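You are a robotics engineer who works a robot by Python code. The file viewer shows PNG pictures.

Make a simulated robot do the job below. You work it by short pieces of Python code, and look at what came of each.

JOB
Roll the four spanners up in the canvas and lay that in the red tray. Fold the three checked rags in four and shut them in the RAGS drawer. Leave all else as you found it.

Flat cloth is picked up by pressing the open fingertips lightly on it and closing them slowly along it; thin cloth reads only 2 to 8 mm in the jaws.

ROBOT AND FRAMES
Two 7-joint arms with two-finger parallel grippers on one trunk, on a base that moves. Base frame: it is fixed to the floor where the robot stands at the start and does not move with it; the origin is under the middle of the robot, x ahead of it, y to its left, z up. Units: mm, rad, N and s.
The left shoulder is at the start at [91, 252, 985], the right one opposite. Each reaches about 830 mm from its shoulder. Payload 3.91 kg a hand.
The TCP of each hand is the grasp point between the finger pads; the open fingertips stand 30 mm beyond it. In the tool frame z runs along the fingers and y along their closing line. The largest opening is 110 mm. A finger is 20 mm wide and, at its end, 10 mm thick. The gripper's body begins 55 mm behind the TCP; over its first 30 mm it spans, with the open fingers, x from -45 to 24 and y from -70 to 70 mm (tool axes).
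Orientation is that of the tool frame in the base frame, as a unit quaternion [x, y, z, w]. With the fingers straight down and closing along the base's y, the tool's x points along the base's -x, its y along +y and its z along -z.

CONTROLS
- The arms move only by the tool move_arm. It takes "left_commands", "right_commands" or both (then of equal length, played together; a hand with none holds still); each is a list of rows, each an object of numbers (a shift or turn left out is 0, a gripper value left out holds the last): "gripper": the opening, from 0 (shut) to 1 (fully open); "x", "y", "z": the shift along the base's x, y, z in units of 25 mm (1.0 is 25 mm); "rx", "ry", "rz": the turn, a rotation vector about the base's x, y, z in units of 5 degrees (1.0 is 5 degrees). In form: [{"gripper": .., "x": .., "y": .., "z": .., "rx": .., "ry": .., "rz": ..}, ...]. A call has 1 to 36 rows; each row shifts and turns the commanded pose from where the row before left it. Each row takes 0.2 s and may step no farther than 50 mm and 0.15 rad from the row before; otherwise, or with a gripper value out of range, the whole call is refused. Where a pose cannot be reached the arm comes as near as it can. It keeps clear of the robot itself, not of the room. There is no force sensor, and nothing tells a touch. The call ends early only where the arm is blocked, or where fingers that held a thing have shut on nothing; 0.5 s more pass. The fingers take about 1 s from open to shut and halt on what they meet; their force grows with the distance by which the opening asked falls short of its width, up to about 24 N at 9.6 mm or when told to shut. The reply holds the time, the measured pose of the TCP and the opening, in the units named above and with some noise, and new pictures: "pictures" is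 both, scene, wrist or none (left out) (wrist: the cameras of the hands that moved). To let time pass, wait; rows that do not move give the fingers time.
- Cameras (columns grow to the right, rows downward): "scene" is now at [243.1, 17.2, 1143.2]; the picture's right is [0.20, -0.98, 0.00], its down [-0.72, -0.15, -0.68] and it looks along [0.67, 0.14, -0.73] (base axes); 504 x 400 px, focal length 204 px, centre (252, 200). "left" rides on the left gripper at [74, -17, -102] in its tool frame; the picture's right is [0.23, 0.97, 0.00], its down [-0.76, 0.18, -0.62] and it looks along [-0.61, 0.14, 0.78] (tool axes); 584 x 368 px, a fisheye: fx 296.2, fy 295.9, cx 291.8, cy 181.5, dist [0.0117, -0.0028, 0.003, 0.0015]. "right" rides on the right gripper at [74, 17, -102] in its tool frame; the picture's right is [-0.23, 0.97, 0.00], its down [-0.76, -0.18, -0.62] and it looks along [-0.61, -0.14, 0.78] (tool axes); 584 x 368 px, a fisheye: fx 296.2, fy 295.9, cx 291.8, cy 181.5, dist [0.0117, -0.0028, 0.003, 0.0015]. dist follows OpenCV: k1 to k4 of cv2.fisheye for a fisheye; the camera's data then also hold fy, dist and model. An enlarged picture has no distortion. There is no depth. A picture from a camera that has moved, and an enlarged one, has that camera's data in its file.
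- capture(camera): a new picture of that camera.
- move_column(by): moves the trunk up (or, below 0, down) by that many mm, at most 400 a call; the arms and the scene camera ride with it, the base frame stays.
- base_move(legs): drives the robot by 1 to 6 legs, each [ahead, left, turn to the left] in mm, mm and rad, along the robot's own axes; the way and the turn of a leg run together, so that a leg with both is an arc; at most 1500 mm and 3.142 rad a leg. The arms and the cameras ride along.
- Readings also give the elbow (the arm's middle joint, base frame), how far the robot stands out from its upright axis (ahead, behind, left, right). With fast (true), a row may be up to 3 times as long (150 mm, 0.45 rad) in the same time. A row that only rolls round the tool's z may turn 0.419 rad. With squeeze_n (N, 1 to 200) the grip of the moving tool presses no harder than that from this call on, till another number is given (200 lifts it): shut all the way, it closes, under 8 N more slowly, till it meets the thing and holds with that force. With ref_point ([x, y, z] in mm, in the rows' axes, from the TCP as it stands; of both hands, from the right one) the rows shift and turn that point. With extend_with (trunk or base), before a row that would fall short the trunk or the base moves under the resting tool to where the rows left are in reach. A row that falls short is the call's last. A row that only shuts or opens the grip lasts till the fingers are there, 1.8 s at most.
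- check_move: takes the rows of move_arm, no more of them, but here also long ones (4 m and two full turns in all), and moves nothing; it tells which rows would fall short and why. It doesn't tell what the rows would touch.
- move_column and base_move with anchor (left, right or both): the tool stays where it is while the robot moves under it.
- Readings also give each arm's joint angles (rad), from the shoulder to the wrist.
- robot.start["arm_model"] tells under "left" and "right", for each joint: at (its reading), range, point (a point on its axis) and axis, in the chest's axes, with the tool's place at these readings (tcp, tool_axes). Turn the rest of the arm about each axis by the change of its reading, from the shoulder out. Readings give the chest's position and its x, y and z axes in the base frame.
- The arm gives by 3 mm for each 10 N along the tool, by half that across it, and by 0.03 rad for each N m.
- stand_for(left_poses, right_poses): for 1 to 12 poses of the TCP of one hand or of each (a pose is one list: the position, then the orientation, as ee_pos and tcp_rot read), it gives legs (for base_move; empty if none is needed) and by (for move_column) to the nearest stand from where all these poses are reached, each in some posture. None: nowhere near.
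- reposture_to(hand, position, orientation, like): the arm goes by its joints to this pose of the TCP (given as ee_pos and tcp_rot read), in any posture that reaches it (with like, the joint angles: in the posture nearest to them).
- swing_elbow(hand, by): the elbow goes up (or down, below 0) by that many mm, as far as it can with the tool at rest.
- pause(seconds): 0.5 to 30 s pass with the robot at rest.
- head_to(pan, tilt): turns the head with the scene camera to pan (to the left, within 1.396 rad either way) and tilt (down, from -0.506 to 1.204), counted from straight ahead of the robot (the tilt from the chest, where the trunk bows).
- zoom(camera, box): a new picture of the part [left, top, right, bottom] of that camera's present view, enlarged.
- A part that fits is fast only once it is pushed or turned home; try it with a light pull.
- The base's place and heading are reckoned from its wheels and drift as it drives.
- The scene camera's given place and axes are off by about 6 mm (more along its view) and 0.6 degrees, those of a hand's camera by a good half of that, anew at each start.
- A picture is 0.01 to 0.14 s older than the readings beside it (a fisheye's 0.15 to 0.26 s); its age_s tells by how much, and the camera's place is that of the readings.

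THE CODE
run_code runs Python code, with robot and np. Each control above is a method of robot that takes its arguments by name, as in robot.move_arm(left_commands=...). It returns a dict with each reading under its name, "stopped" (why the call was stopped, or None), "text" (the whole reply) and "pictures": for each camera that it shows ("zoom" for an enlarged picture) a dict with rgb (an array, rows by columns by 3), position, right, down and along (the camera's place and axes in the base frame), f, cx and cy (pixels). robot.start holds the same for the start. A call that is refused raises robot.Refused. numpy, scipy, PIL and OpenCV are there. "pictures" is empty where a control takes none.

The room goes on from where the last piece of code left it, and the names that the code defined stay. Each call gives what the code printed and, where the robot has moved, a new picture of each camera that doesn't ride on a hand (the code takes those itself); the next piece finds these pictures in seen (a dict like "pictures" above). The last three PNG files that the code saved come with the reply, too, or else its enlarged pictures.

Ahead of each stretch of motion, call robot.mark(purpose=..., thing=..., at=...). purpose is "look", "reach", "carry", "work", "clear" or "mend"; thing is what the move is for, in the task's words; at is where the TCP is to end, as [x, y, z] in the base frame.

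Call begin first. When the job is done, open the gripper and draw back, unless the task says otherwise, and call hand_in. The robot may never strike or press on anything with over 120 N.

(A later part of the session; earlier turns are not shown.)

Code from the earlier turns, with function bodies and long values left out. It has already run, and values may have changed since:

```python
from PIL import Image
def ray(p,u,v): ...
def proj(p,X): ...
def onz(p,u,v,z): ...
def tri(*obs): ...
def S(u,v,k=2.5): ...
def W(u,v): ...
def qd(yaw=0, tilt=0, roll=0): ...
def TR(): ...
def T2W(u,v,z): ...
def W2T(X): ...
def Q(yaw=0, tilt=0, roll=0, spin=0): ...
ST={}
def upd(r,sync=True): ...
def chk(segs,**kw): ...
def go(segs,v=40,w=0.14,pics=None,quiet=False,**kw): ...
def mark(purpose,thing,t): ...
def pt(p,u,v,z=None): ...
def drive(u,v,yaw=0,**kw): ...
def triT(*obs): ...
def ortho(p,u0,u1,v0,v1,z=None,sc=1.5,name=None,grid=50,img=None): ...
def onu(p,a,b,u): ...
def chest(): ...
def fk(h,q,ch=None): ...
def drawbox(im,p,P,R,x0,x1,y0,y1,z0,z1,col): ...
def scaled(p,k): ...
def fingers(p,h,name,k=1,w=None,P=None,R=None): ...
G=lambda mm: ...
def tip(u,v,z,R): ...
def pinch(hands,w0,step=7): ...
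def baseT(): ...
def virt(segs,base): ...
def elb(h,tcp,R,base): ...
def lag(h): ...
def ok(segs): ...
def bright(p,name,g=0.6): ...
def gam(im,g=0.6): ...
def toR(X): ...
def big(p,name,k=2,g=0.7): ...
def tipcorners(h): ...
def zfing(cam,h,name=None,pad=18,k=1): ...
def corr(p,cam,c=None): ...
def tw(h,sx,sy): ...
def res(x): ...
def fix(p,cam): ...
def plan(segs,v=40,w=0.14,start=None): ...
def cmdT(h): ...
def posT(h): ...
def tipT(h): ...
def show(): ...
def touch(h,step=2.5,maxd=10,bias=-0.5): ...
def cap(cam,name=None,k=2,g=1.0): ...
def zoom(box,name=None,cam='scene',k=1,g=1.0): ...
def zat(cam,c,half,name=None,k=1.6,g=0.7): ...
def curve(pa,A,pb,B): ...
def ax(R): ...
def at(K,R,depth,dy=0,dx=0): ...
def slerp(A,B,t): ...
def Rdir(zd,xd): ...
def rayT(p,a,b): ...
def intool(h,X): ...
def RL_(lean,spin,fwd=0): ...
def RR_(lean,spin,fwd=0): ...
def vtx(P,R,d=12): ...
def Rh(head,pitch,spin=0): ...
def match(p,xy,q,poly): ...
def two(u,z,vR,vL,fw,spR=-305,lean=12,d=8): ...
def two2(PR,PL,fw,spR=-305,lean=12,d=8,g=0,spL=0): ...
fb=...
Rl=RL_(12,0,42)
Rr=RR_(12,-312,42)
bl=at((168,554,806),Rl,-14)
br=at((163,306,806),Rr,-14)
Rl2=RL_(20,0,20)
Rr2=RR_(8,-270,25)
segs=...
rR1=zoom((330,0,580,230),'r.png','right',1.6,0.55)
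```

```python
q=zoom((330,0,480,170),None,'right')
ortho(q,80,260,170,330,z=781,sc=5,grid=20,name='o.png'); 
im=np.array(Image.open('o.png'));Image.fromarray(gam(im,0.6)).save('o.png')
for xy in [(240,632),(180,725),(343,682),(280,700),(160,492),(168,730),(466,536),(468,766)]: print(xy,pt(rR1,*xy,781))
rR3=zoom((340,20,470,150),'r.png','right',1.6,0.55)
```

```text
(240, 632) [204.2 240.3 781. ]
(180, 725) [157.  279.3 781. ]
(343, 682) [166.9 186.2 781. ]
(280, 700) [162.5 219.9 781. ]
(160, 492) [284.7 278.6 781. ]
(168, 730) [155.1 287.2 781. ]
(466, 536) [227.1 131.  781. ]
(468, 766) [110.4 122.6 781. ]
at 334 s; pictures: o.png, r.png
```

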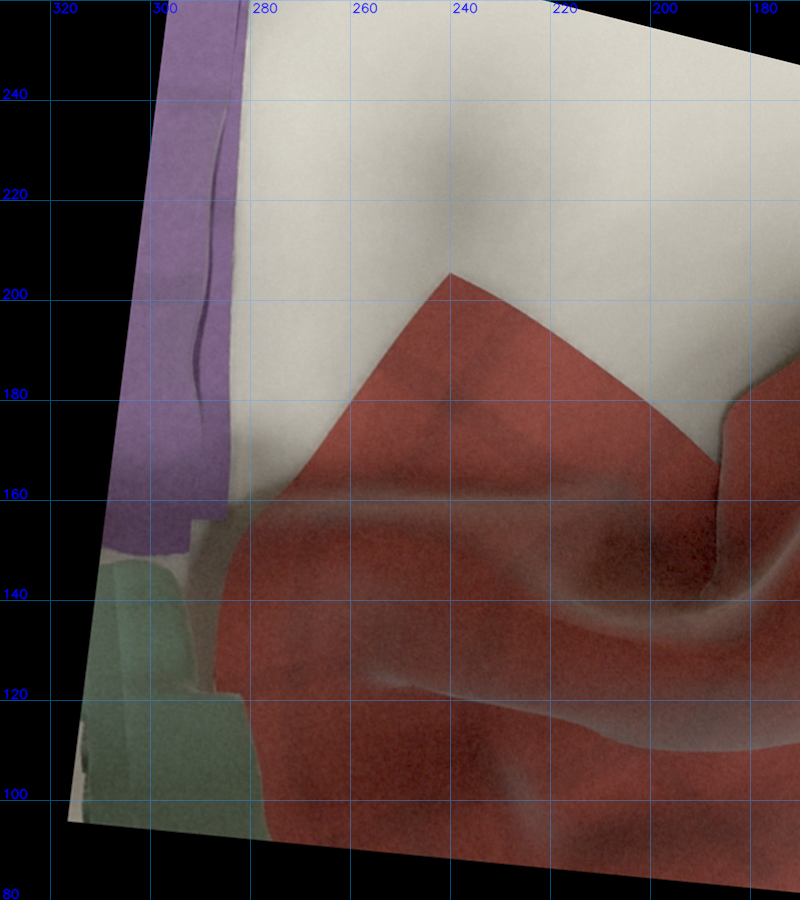

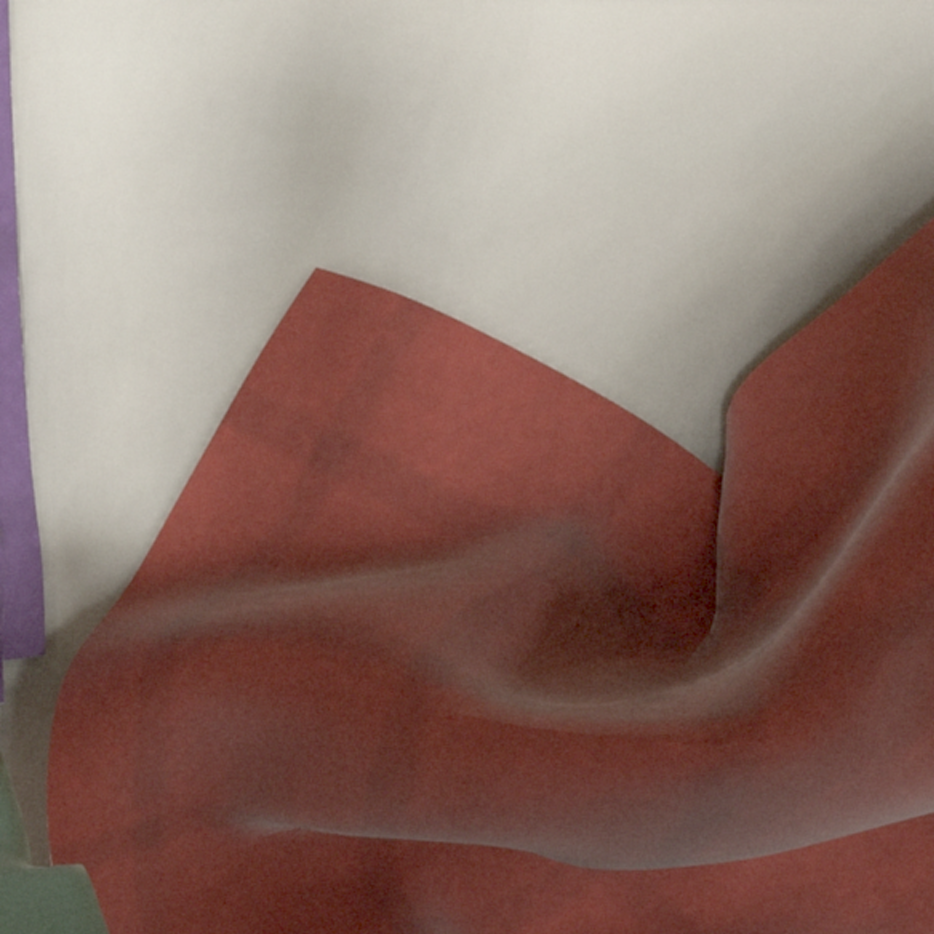

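```python
oS=zat('scene',(520,165,800),130,'s.png',1.6,0.7)
print(ST.keys())
print({k:ST[k] for k in ST if 'chest' in k or 'out' in k or 'column' in k or 'trunk' in k})
```

```text
dict_keys(['stopped', 'clock', 'left_ee_pos', 'left_tcp_rot', 'left_gripper_width', 'left_joint angles', 'left_elbow', 'right_ee_pos', 'right_tcp_rot', 'right_gripper_width', 'right_joint angles', 'right_elbow', 'trunk travel left (down, up)', 'robot x, y, heading', 'stands out', 'chest position', 'chest axes', 'head pan, tilt', 'arm_model', "left joints allow a turn about the tool's z of", "right joints allow a turn about the tool's z of", 'left hand out of reach, approached as far as the arm can', 'stopped in row 7 (right hand)'])
{'trunk travel left (down, up)': [-418.0, 97.0], 'stands out': [450.0, 280.0, 650.0, 330.0], 'chest position': [462.3, 99.1, 1163.2], 'chest axes': [[0.9016, -0.0894, -0.4231], [0.0986, 0.9951, -0.0001], [0.4211, -0.0417, 0.9061]], "left joints allow a turn about the tool's z of": [2.094, -3.84], "right joints allow a turn about the tool's z of": [4.712, -2.094], 'left hand out of reach, approached as far as the arm can': 'row 12 (row 12: joint 7 at its end (1 is at the shoulder); short by 16.0 mm and 0.0 rad)'}
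at 334 s; pictures: s.png
```

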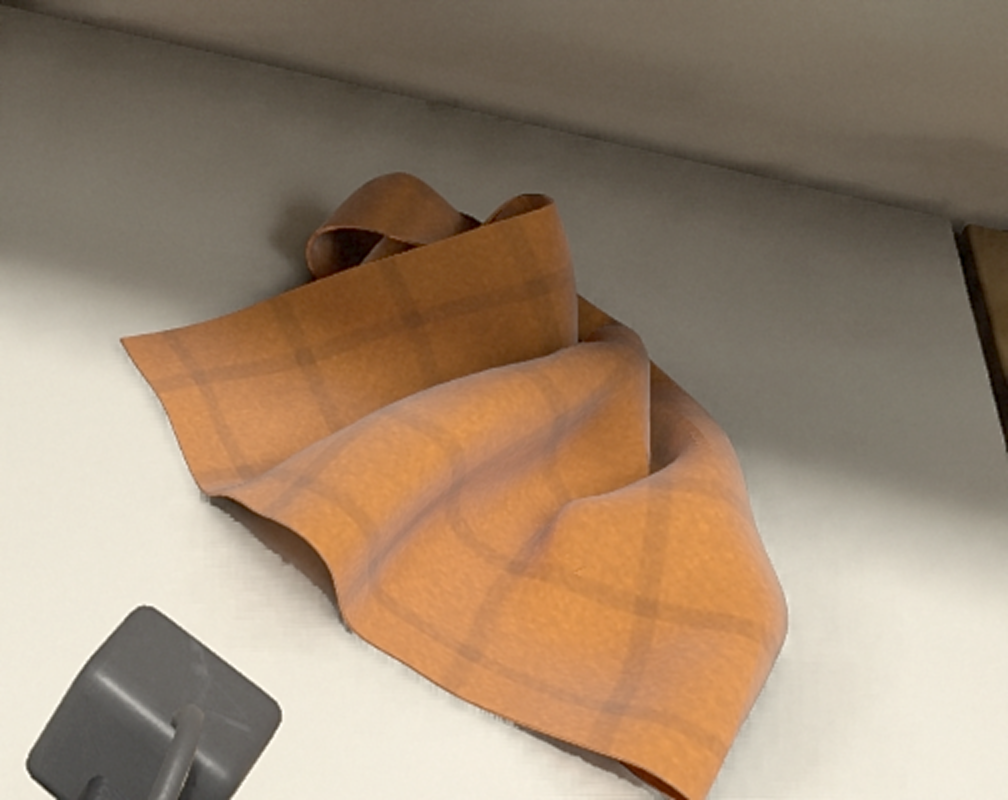

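```python
C=np.array(ST['chest position']);Ax=np.array(ST['chest axes'])
print('chest',W2T(C).round(),'sh R',W2T(C+20*Ax[0]-252*Ax[1]).round(),'sh L',W2T(C+20*Ax[0]+252*Ax[1]).round())
print(pt(oS,121,340,781),pt(oS,121,340,800),pt(oS,205,492,781),pt(oS,350,628,781))
for base in [(-268,248,-1),(-230,235,10),(-215,230,15),(-230,230,20)]:
  for fw in (20,30,40):
    R=RR_(0,-270,fw)
    s=[dict(R=(tip(350,260,900,R),R,G(50))),dict(R=(tip(505,225,780,R),R,G(50)))]
    print(base,fw,ok(virt(s,base))[:120])
```

```text
chest [-225.  249. 1163.] sh R [-210.   -4. 1155.] sh L [-204.  500. 1155.]
[521.8 280.3 781. ] [501.9 280.6 800. ] [466.5 247.6 781. ] [431.1 203.2 781. ]
(-268, 248, -1) 20 right hand would fall short: row 2 (row 2: the arm is stretched; short by 72.0 mm and 0.0 rad; the last pose is in reach
(-268, 248, -1) 30 right hand would fall short: row 2 (row 2: the arm is stretched; short by 35.0 mm and 0.0 rad; the last pose is in reach
(-268, 248, -1) 40 right hand would fall short: row 2 (row 2: the arm is stretched; short by 7.0 mm and 0.0 rad; the last pose is in reach 
(-230, 235, 10) 20 every row is in reach
(-230, 235, 10) 30 every row is in reach
(-230, 235, 10) 40 every row is in reach
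(-215, 230, 15) 20 every row is in reach
(-215, 230, 15) 30 every row is in reach
(-215, 230, 15) 40 every row is in reach
(-230, 230, 20) 20 every row is in reach
(-230, 230, 20) 30 every row is in reach
(-230, 230, 20) 40 every row is in reach
at 334 s; pictures: scene
```

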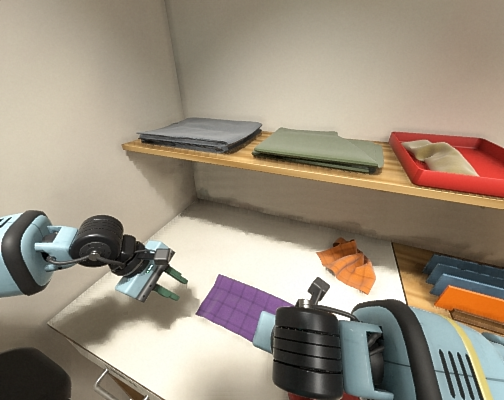

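```python
mark('reach','orange rag',(505,255,810))
drive(-228,236,10)
R=RR_(0,-270,32)
s=[dict(R=(tip(465,245,850,R),R,G(44)))]
print(ok(s))
oS2=zat('scene',(510,240,800),70,'s0.png',1.6,0.7)
go(s,v=35)
oS3=zat('scene',(510,250,800),70,'s.png',1.6,0.7)
oR=zat('right',(515,245,795),75,'r.png',1.6,0.7)
```

```text
leg [ 38.682 -14.932   0.192] dt 1.5 
base T [-227.9  236.2    0. ] yaw 10.3
t 335.9  base [-227.9  236.2   10.3] out [450.0, 280.0, 650.0, 330.0]
  left tip [120.4 631.  900.7] err [0. 0. 0.] w 27.7 elbow [-236.  830. 1138.] q [1.005, 1.532, -0.763, 2.281, -1.686, 0.958, -0.895]
  right tip [161.1 374.5 900.8] err [0. 0. 0.] w 27.6 elbow [ 194.   42. 1060.] q [1.714, 0.136, -1.518, 2.049, 0.862, -1.689, -1.361]
every row is in reach
t 338.4  base [-227.8  236.1   10.3] out [690.0, 280.0, 650.0, 410.0]
  left tip [120.  631.4 900.8] err [-0.4  0.3  0.1] w 27.7 elbow [-236.  830. 1138.] q [1.005, 1.534, -0.763, 2.281, -1.686, 0.958, -0.895]
  right tip [465.2 246.1 850.3] err [0.2 0.9 0.4] w 43.6 elbow [ 199.  -27. 1071.] q [1.738, 0.344, -1.517, 1.326, 0.805, -1.271, -1.874]
at 338 s; pictures: scene, s0.png, s.png, r.png
```

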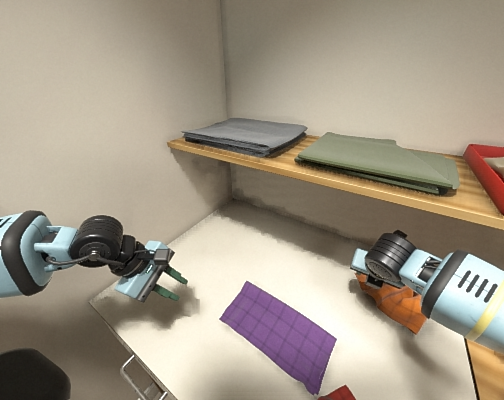

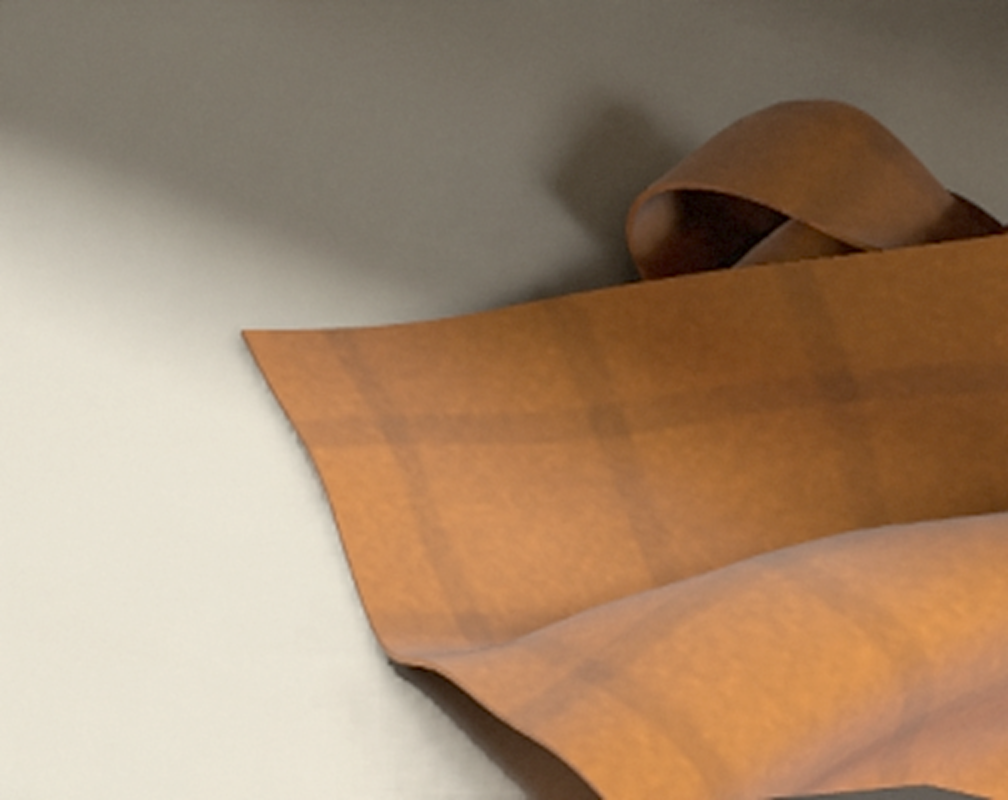

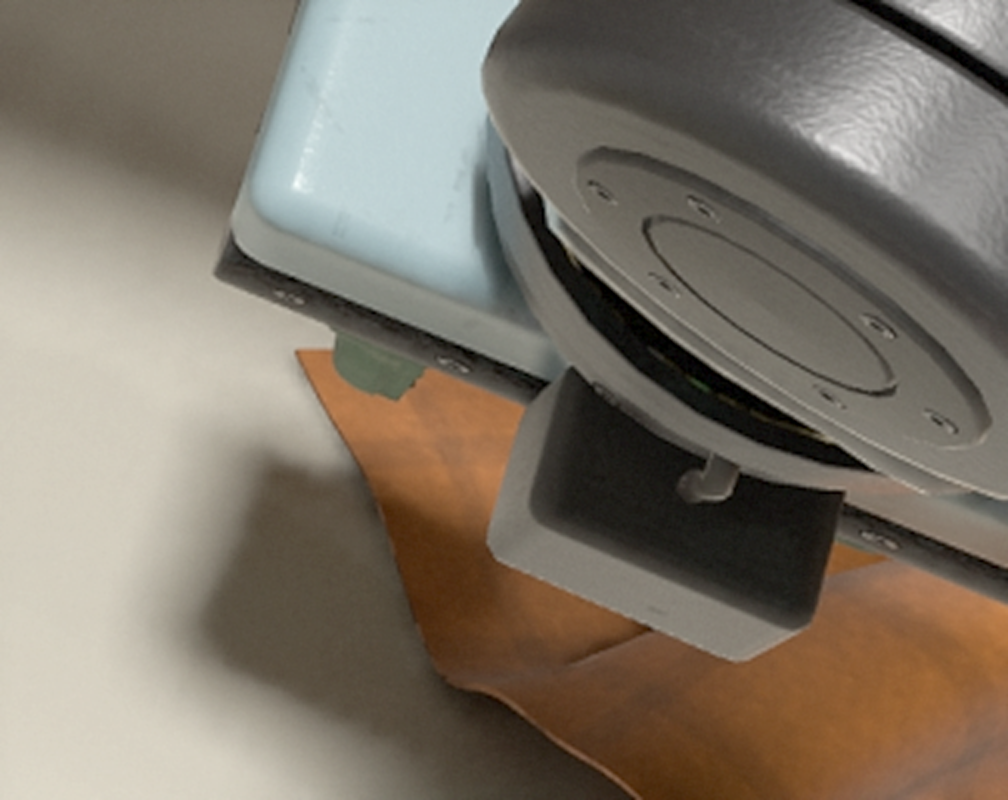

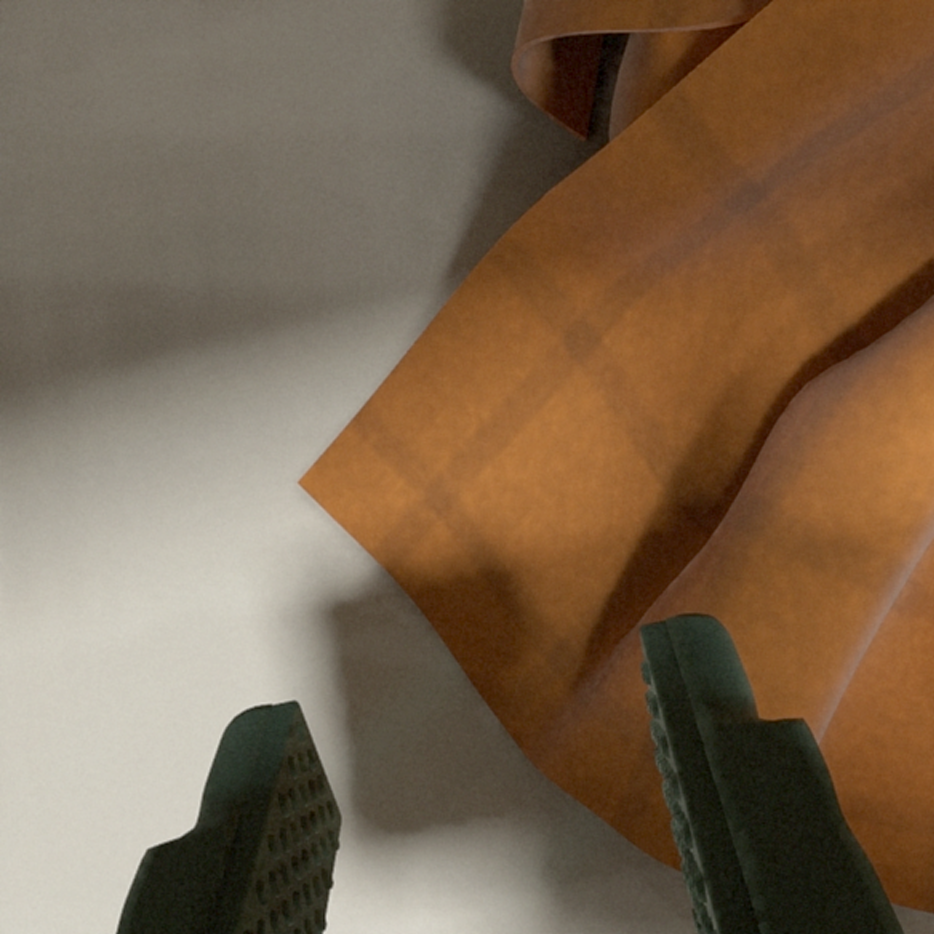

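```python
print('corner',triT((oS2,242,331),(oR,298,482)),triT((oS3,295,350),(oR,298,482)))
print('x1',triT((oS2,390,431),(oR,435,495)))
print('x2',triT((oS2,605,415),(oR,580,340)))
print('x3',triT((oS2,845,385),(oR,755,190)))
print('e1',triT((oS2,335,330),(oR,352,422)))
print('e2',triT((oS2,558,297),(oR,495,245)))
print('e3',triT((oS2,797,258),(oR,668,92)))
print('n1',triT((oS2,300,432),(oR,378,560)))
print('n2',triT((oS2,388,658),(oR,540,772)))
```

```text
corner (array([522.1, 280.8, 780.6]), [0.8, 0.8]) (array([522.1, 280.8, 780.5]), [0.9, 0.9])
x1 (array([513.8, 254.9, 780.6]), [0.7, 0.7])
x2 (array([533.7, 223.7, 785.1]), [1.2, 1.2])
x3 (array([542.4, 193.4, 805.4]), [1.3, 1.3])
e1 (array([529.7, 267.3, 782.7]), [0.3, 0.3])
e2 (array([550.6, 235.3, 791.2]), [0.9, 0.9])
e3 (array([553.4, 205.6, 818.4]), [1.0, 1.0])
n1 (array([504.2, 268.1, 781.2]), [0.7, 0.7])
n2 (array([458.8, 246.4, 787.4]), [2.9, 2.9])
at 338 s; pictures: none, as the robot has not moved
```

```python
print((Q(0,32,0,180).inv()*RR_(0,-270,32)).magnitude())
tl=20; Rp=Q(-11.5,tl,0,180)
hd=np.radians(-11.5); f=np.array([np.cos(hd),np.sin(hd)]); b=np.array([-0.2,-0.98])
c=np.array([522,281.])+29*b+8*f; zt=779.5+10*np.sin(np.radians(tl))
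s=[dict(R=(tip(c[0]-4,c[1],zt+18,Rp),Rp,G(46)),v=25),dict(R=(tip(c[0],c[1],zt,Rp),Rp,G(46)),v=7)]
print(c,zt,ok(s))
```

```text
2.7372650218878826e-16
[524.03939764 250.98505652] 782.9202014332567 right hand would fall short: row 5, 6, 7 (row 5: the arm is stretched; short by 4.0 mm and 0.0 rad; the last pose is in reach with the trunk moved by -50.0 mm; with extend_with the robot looks for a place from which the rows are in reach)
at 338 s; pictures: scene
```

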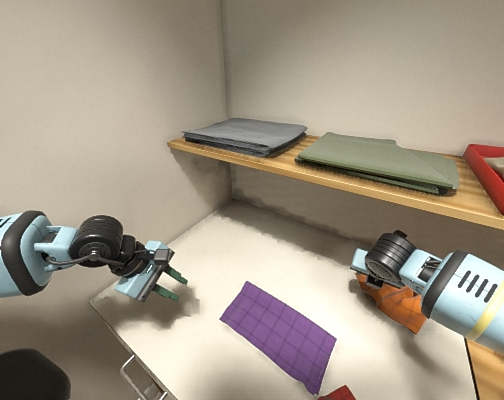

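```python
tl=30; Rp=Q(-11.5,tl,0,180)
c=np.array([522,281.])+29*b+8.5*f; zt=779.5+10*np.sin(np.radians(tl))
s=[dict(R=(tip(c[0]-4,c[1],zt+18,Rp),Rp,G(46)),v=25),dict(R=(tip(c[0],c[1],zt,Rp),Rp,G(46)),v=7)]
t=ok(s);print(c,zt,t)
if t.startswith('every'):
    mark('reach','orange rag corner',s[-1]['R'][0])
    go(s); print('lag',lag('right'))
    oR=zat('right',(515,252,785),55,'r.png',1.6,0.7)
```

```text
[524.52935999 250.88537256] 784.5 every row is in reach
t 340.3  base [-227.8  236.1   10.3] out [760.0, 280.0, 650.0, 310.0]
  left tip [119.7 631.2 900.6] err [-0.7  0.1 -0.1] w 27.7 elbow [-236.  830. 1138.] q [1.004, 1.534, -0.764, 2.281, -1.686, 0.958, -0.895]
  right tip [525.3 252.2 786.9] err [0.7 1.3 2.4] w 45.4 elbow [ 184.   81. 1050.] q [1.679, 0.014, -1.485, 0.606, 0.824, -1.091, -1.984]
lag 2.419237886466931
at 340 s; pictures: scene, r.png
```

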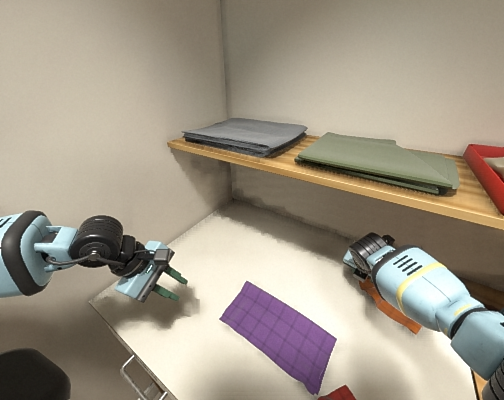

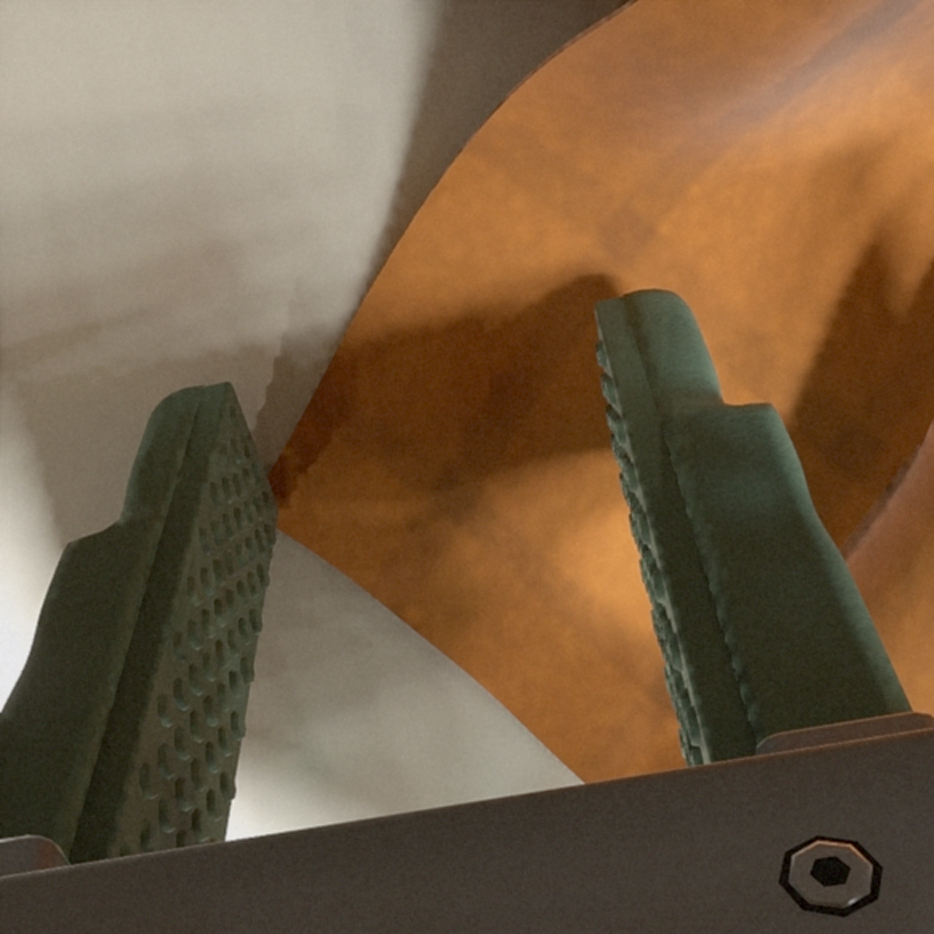

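```python
pinch('R',46,step=6)
oR=zat('right',(515,252,785),55,'r.png',1.6,0.7)
```

```text
pinch [('R', array([507.4, 252.1, 809.7]), 2.4)] 353.0
at 353 s; pictures: scene, r.png
```

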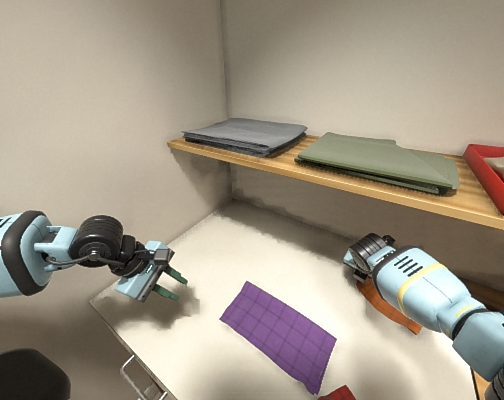

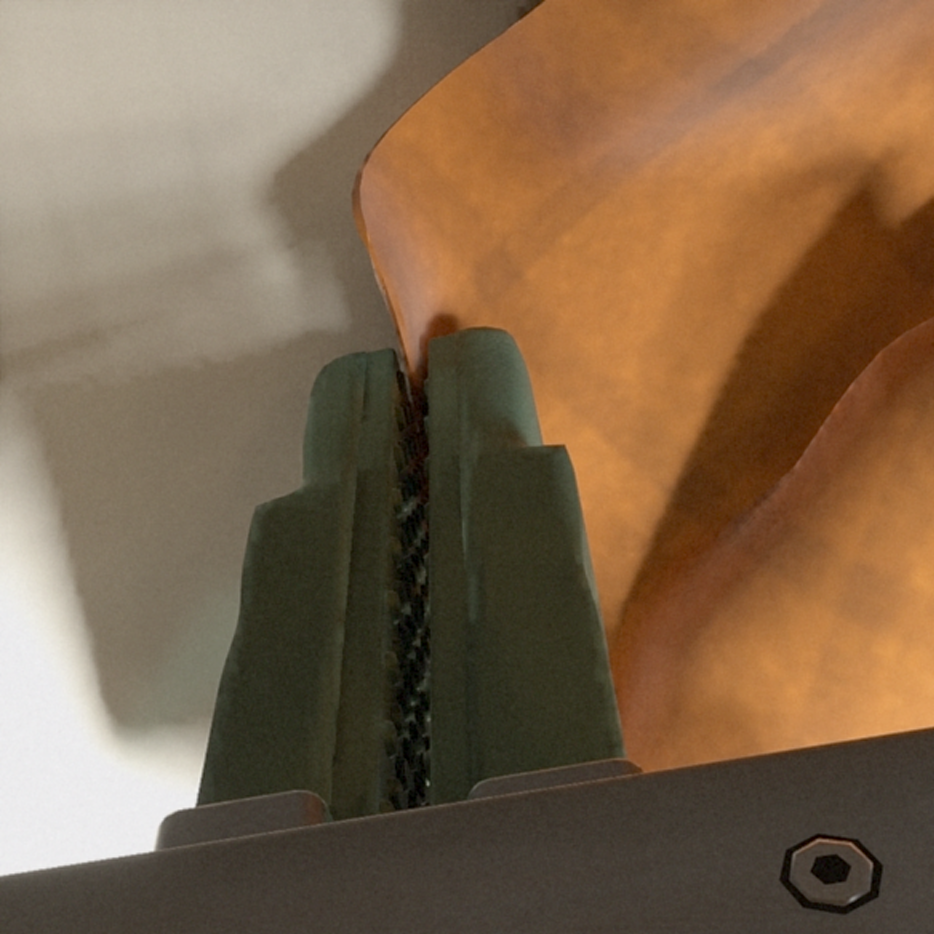

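```python
def V(P,lean,sp,fw=0,d=8): R=RR_(lean,sp,fw); return (vtx(P,R,d),R,0)
s=[dict(R=V((490,243,840),0,-265,30),v=15),dict(R=V((420,230,895),0,-262,30)),dict(R=V((325,222,935),0,-258,28)),dict(R=V((275,222,1010),2,-250,20)),
   dict(R=V((250,235,1110),5,-230,10)),dict(R=V((235,265,1185),6,-205,5))]
t=ok(s);print(t)
if t.startswith('every'):
    mark('carry','orange rag: lift it by its corner',s[-1]['R'][0])
    go(s,v=30)
    pS=zat('scene',(235,265,1030),210,'s.png',1.6,0.7)
    zS=zat('scene',(235,265,1160),60,'s2.png',1.6,0.6)
    pR=cap('right','r.png',2,0.7)
```

```text
every row is in reach
t 357.9  base [-227.8  236.1   10.3] out [510.0, 280.0, 650.0, 420.0]
  left tip [120.  631.  900.5] err [-0.4 -0.  -0.2] w 27.7 elbow [-236.  830. 1139.] q [1.023, 1.534, -0.782, 2.281, -1.686, 0.956, -0.895]
  right tip [ 236.2  266.7 1176.6] err [ 0.4  0.7 -0.5] w 2.4 elbow [ 181.  -48. 1285.] q [2.41, 0.396, -1.358, 1.662, 1.904, -1.773, -0.485]
at 360 s; pictures: scene, s.png, s2.png, r.png
```

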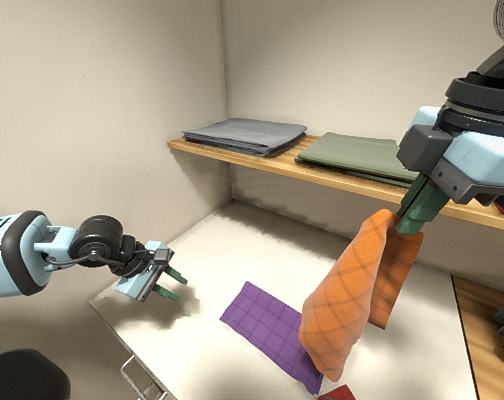

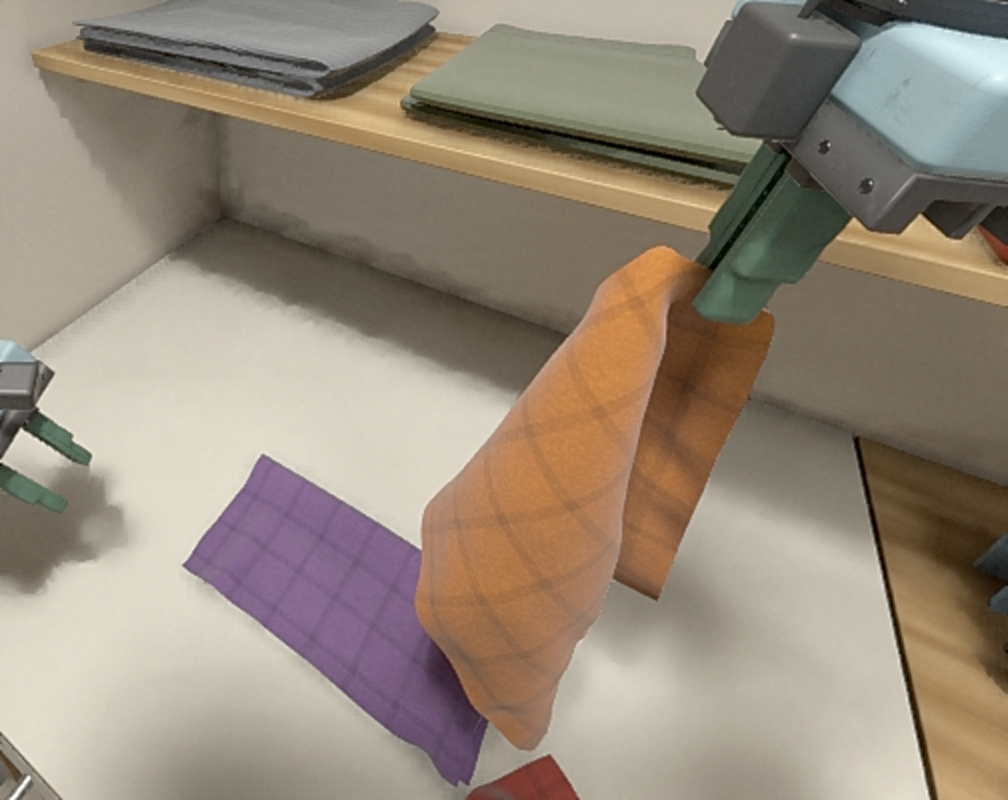

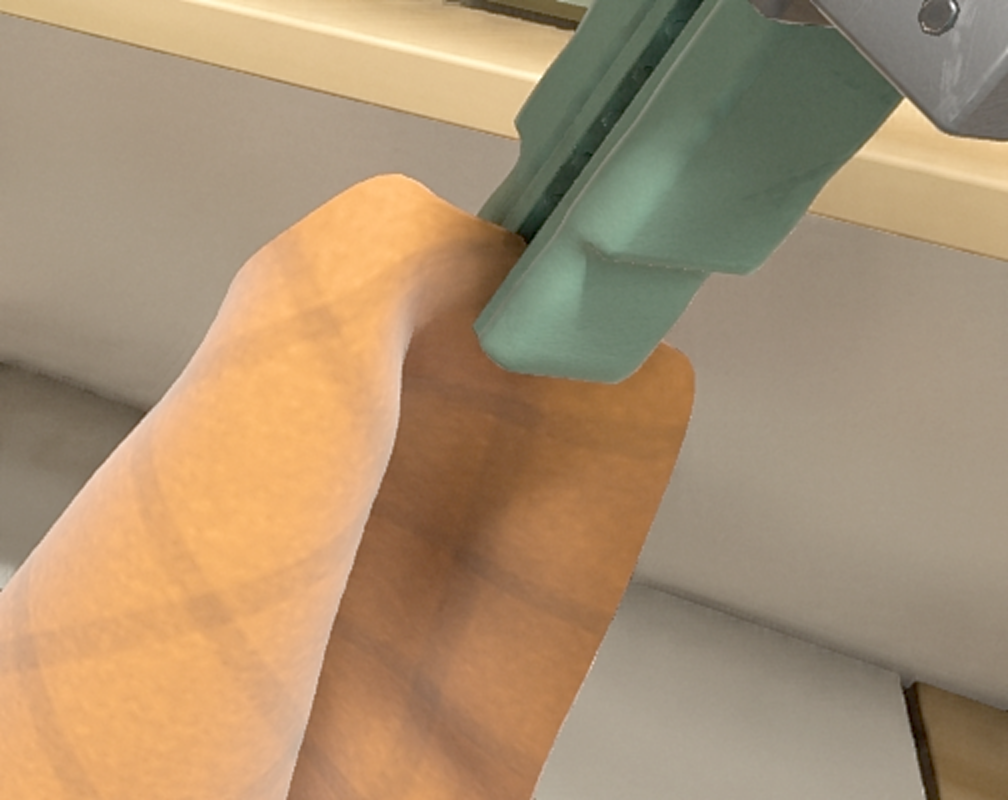

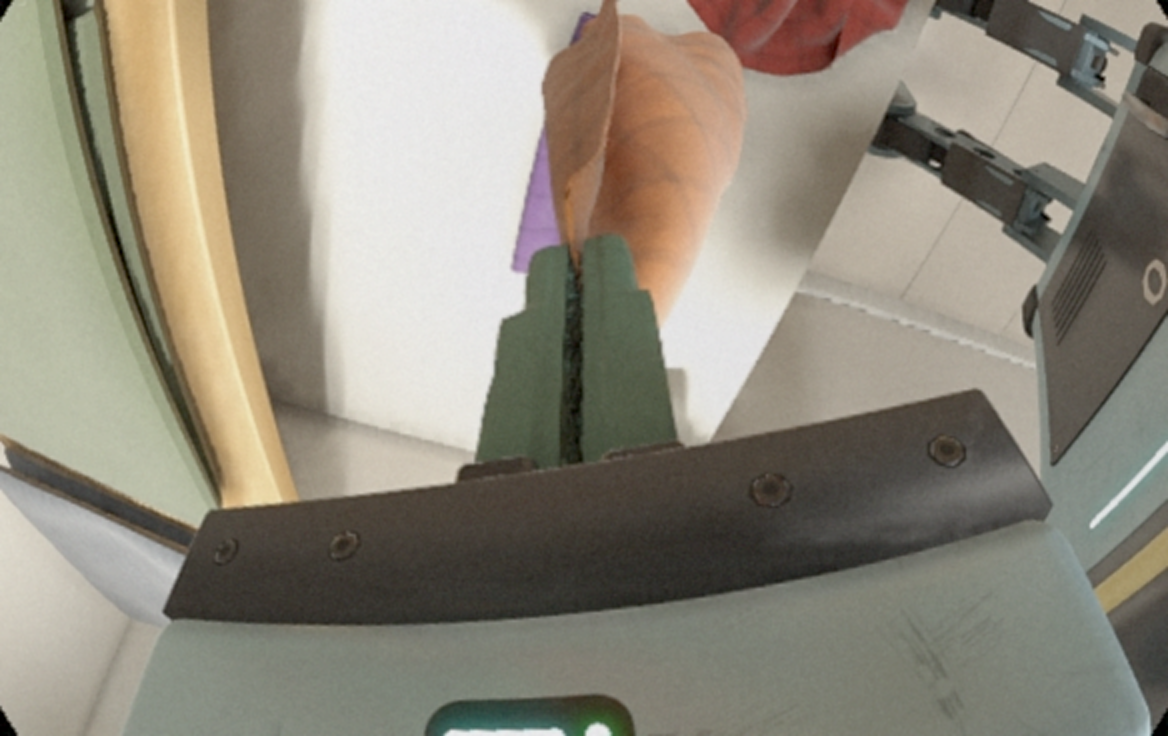

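```python
Rl=Rh(-62,15)
s=[dict(R=V((255,330,1195),6,-140,5),L=(tip(150,615,925,RL_(40,0,18)),RL_(40,0,18),None)),
   dict(R=V((268,410,1195),6,-30,5),L=(tip(200,565,965,Rl),Rl,G(28)))]
t=ok(s);print(t, elb('left',s[-1]['L'][0],Rl,baseT()))
if t.startswith('every'):
    mark('reach','orange rag, second corner',(70,410,950))
    go(s,v=30)
    drive(-425,246,0)
    pS=zat('scene',(95,340,1030),210,'s.png',1.6,0.7)
    pL=cap('left','l.png',2,0.7)
    pR=cap('right','r.png',2,0.7)
```

```text
every row is in reach (381, array([-197.,  834.]))
t 366.9  base [-227.8  236.2   10.3] out [560.0, 280.0, 640.0, 310.0]
  left tip [199.6 564.6 965.7] err [-0.5 -0.4  0.7] w 27.7 elbow [-200.  817. 1059.] q [0.859, 1.272, -0.625, 1.89, -0.604, 0.78, -1.426]
  right tip [ 268.4  411.8 1186.1] err [-0.5  0.9 -1. ] w 2.4 elbow [ 137.  104. 1338.] q [2.615, -0.08, -1.724, 1.023, 2.133, -1.595, 2.313]
leg [-1.95755e+02  2.75150e+01 -1.80000e-01] dt 2.2000000000000455 
base T [-423.1  250.5    0. ] yaw -0.4
t 369.1  base [-4.231e+02  2.505e+02 -4.000e-01] out [560.0, 280.0, 640.0, 310.0]
  left tip [ 53.4 491.2 966. ] err [0. 0. 0.] w 27.7 elbow [-292.  813. 1059.] q [0.857, 1.272, -0.625, 1.89, -0.604, 0.78, -1.428]
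  right tip [  91.8  328.3 1187. ] err [0. 0. 0.] w 2.4 elbow [ -94.   51. 1338.] q [2.615, -0.08, -1.724, 1.021, 2.133, -1.597, 2.318]
at 371 s; pictures: scene, s.png, l.png, r.png
```

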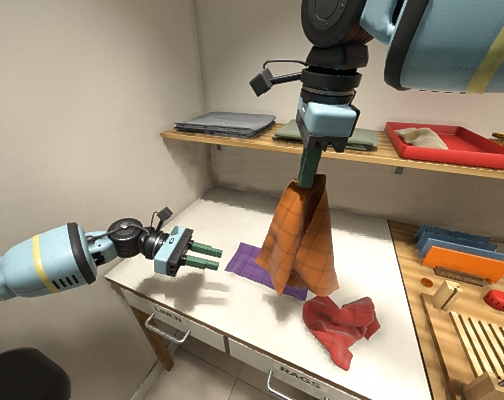

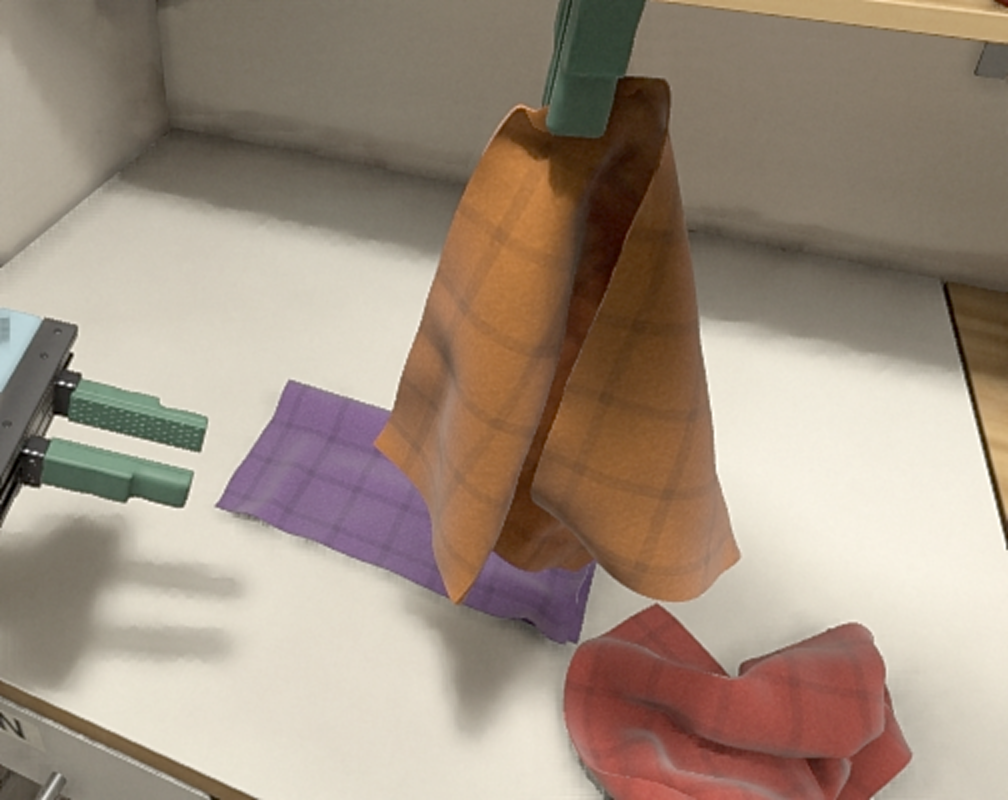

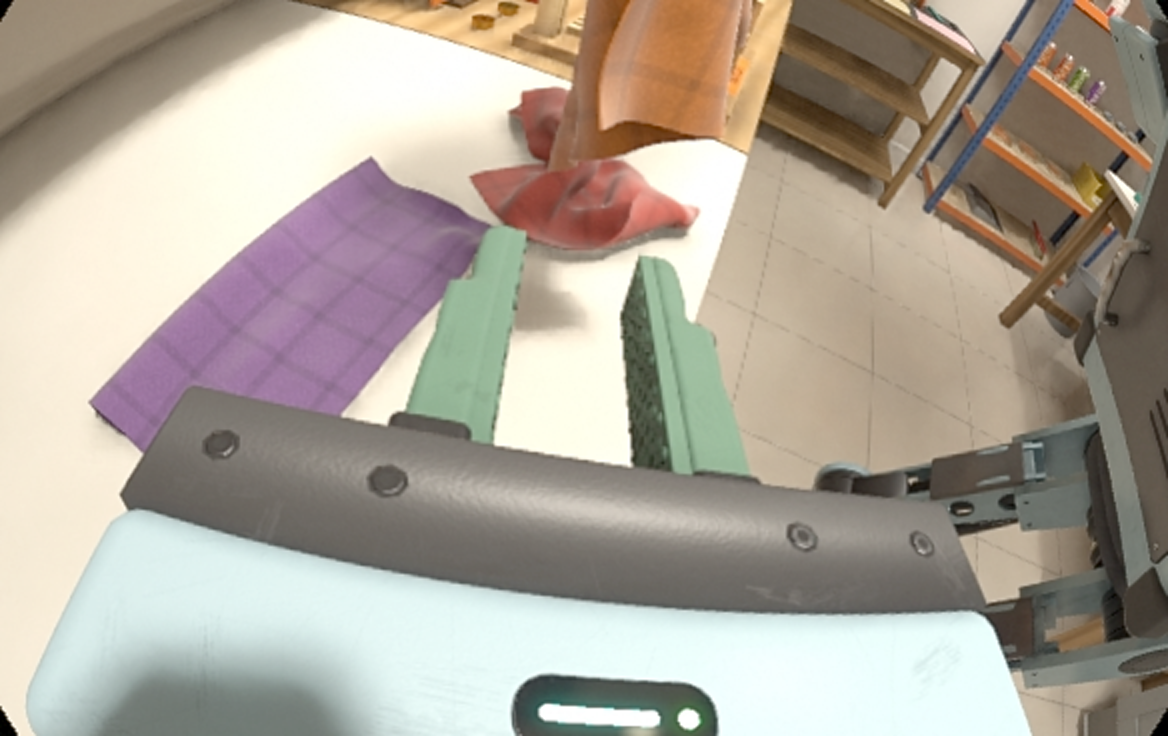

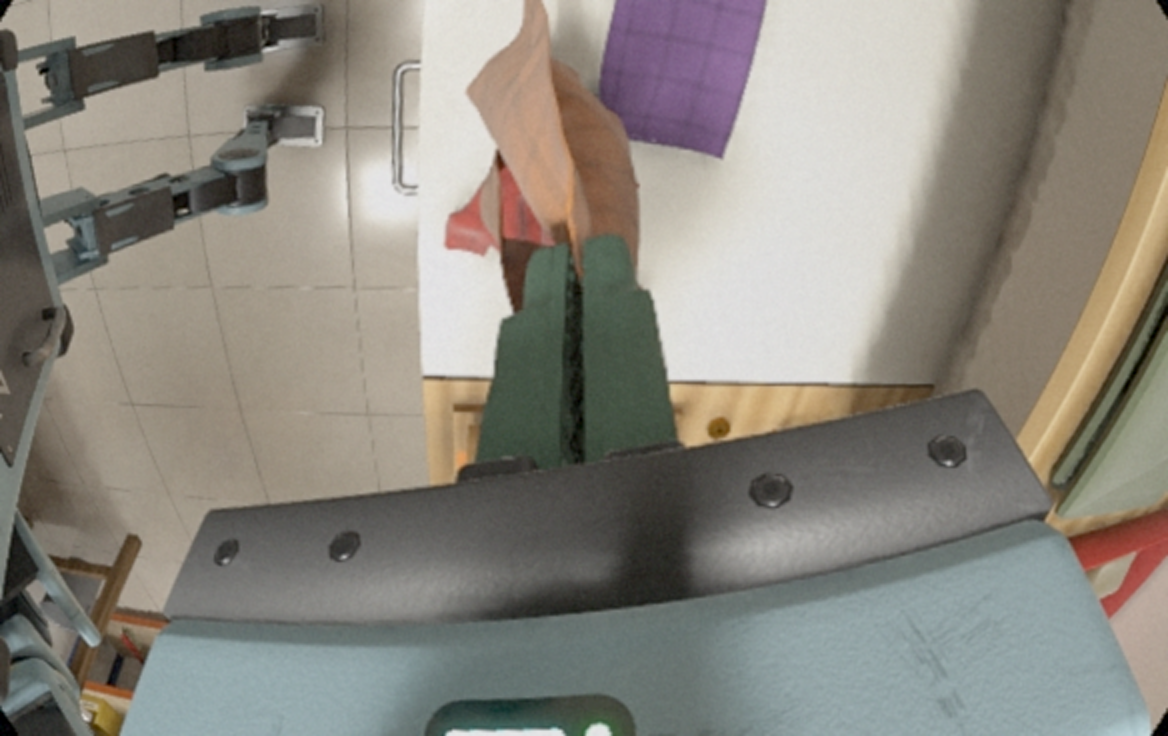

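```python
A,e=triT((pS,375,441),(pL,601,128));print(A,e)
zS=zat('scene',A+[0,0,10],60,'s.png',1.6,0.6)
zL=zat('left',A+[0,0,10],60,'l.png',1.6,0.7)
zE=zat('scene',(92,328,1180),45,'s2.png',1.6,0.6)
```

```text
[ 84.3 409.3 970.9] [12.9, 12.9]
at 375 s; pictures: s.png, l.png, s2.png
```

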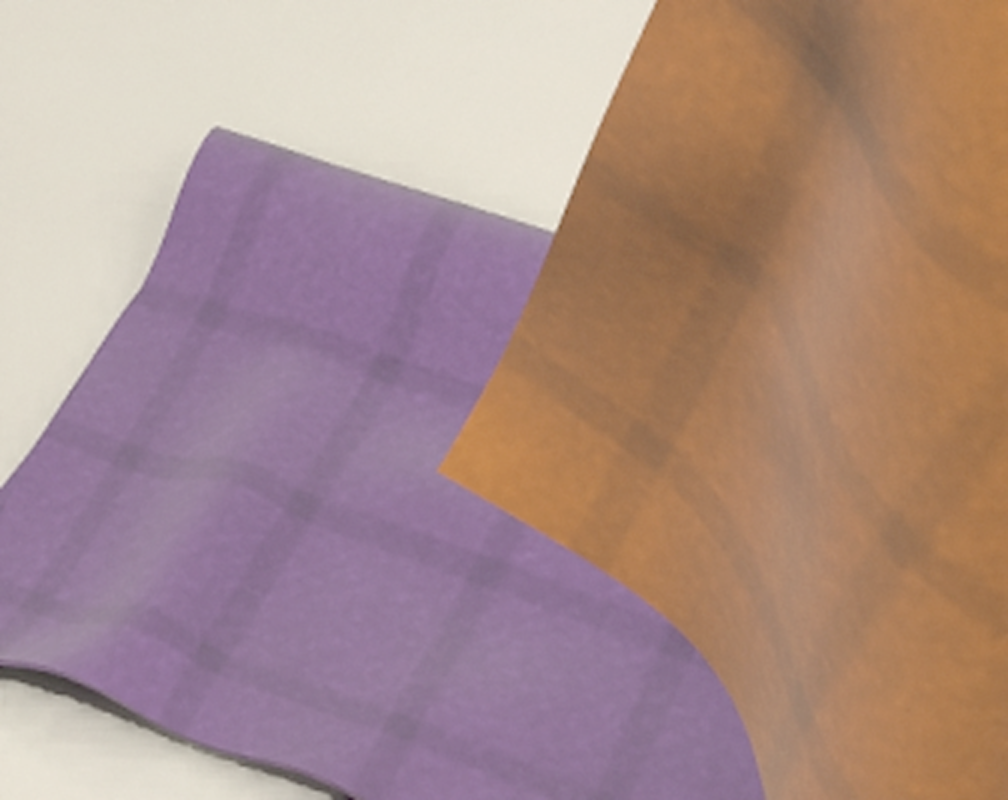

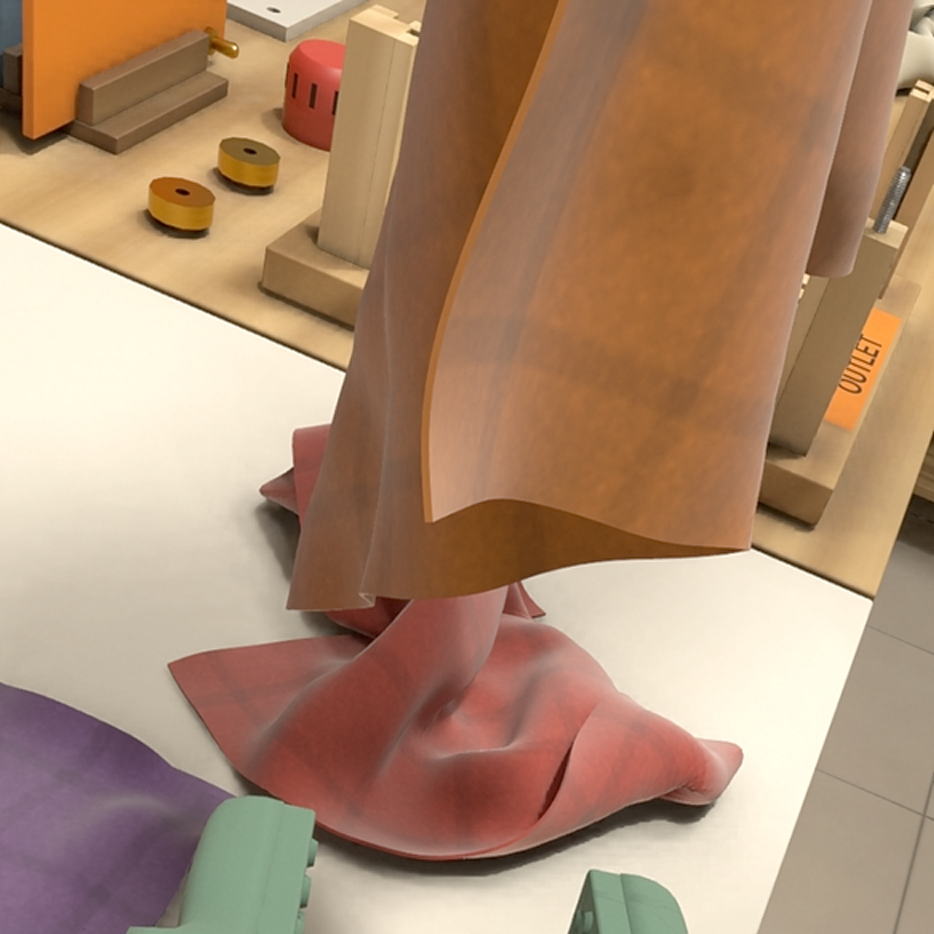

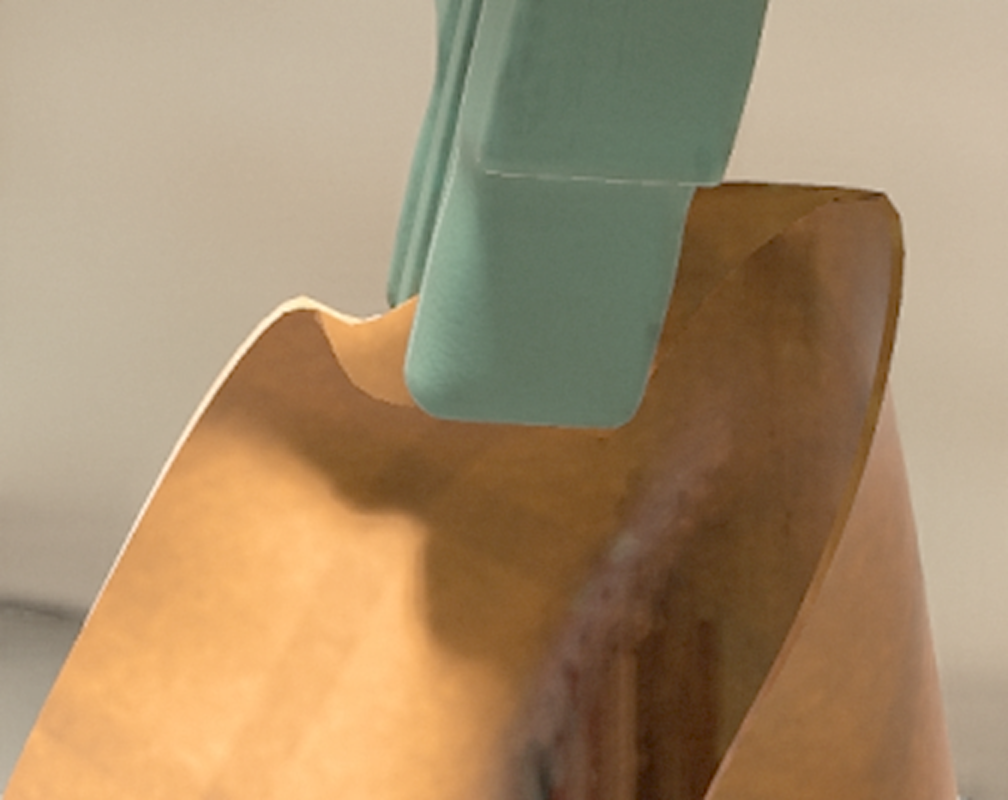

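```python
zS=zat('scene',A+[0,0,0],60,'s.png',1.6,0.6)
zL=zat('left',A+[0,0,0],60,'l.png',1.6,0.7)
```

```text
at 375 s; pictures: s.png, l.png
```

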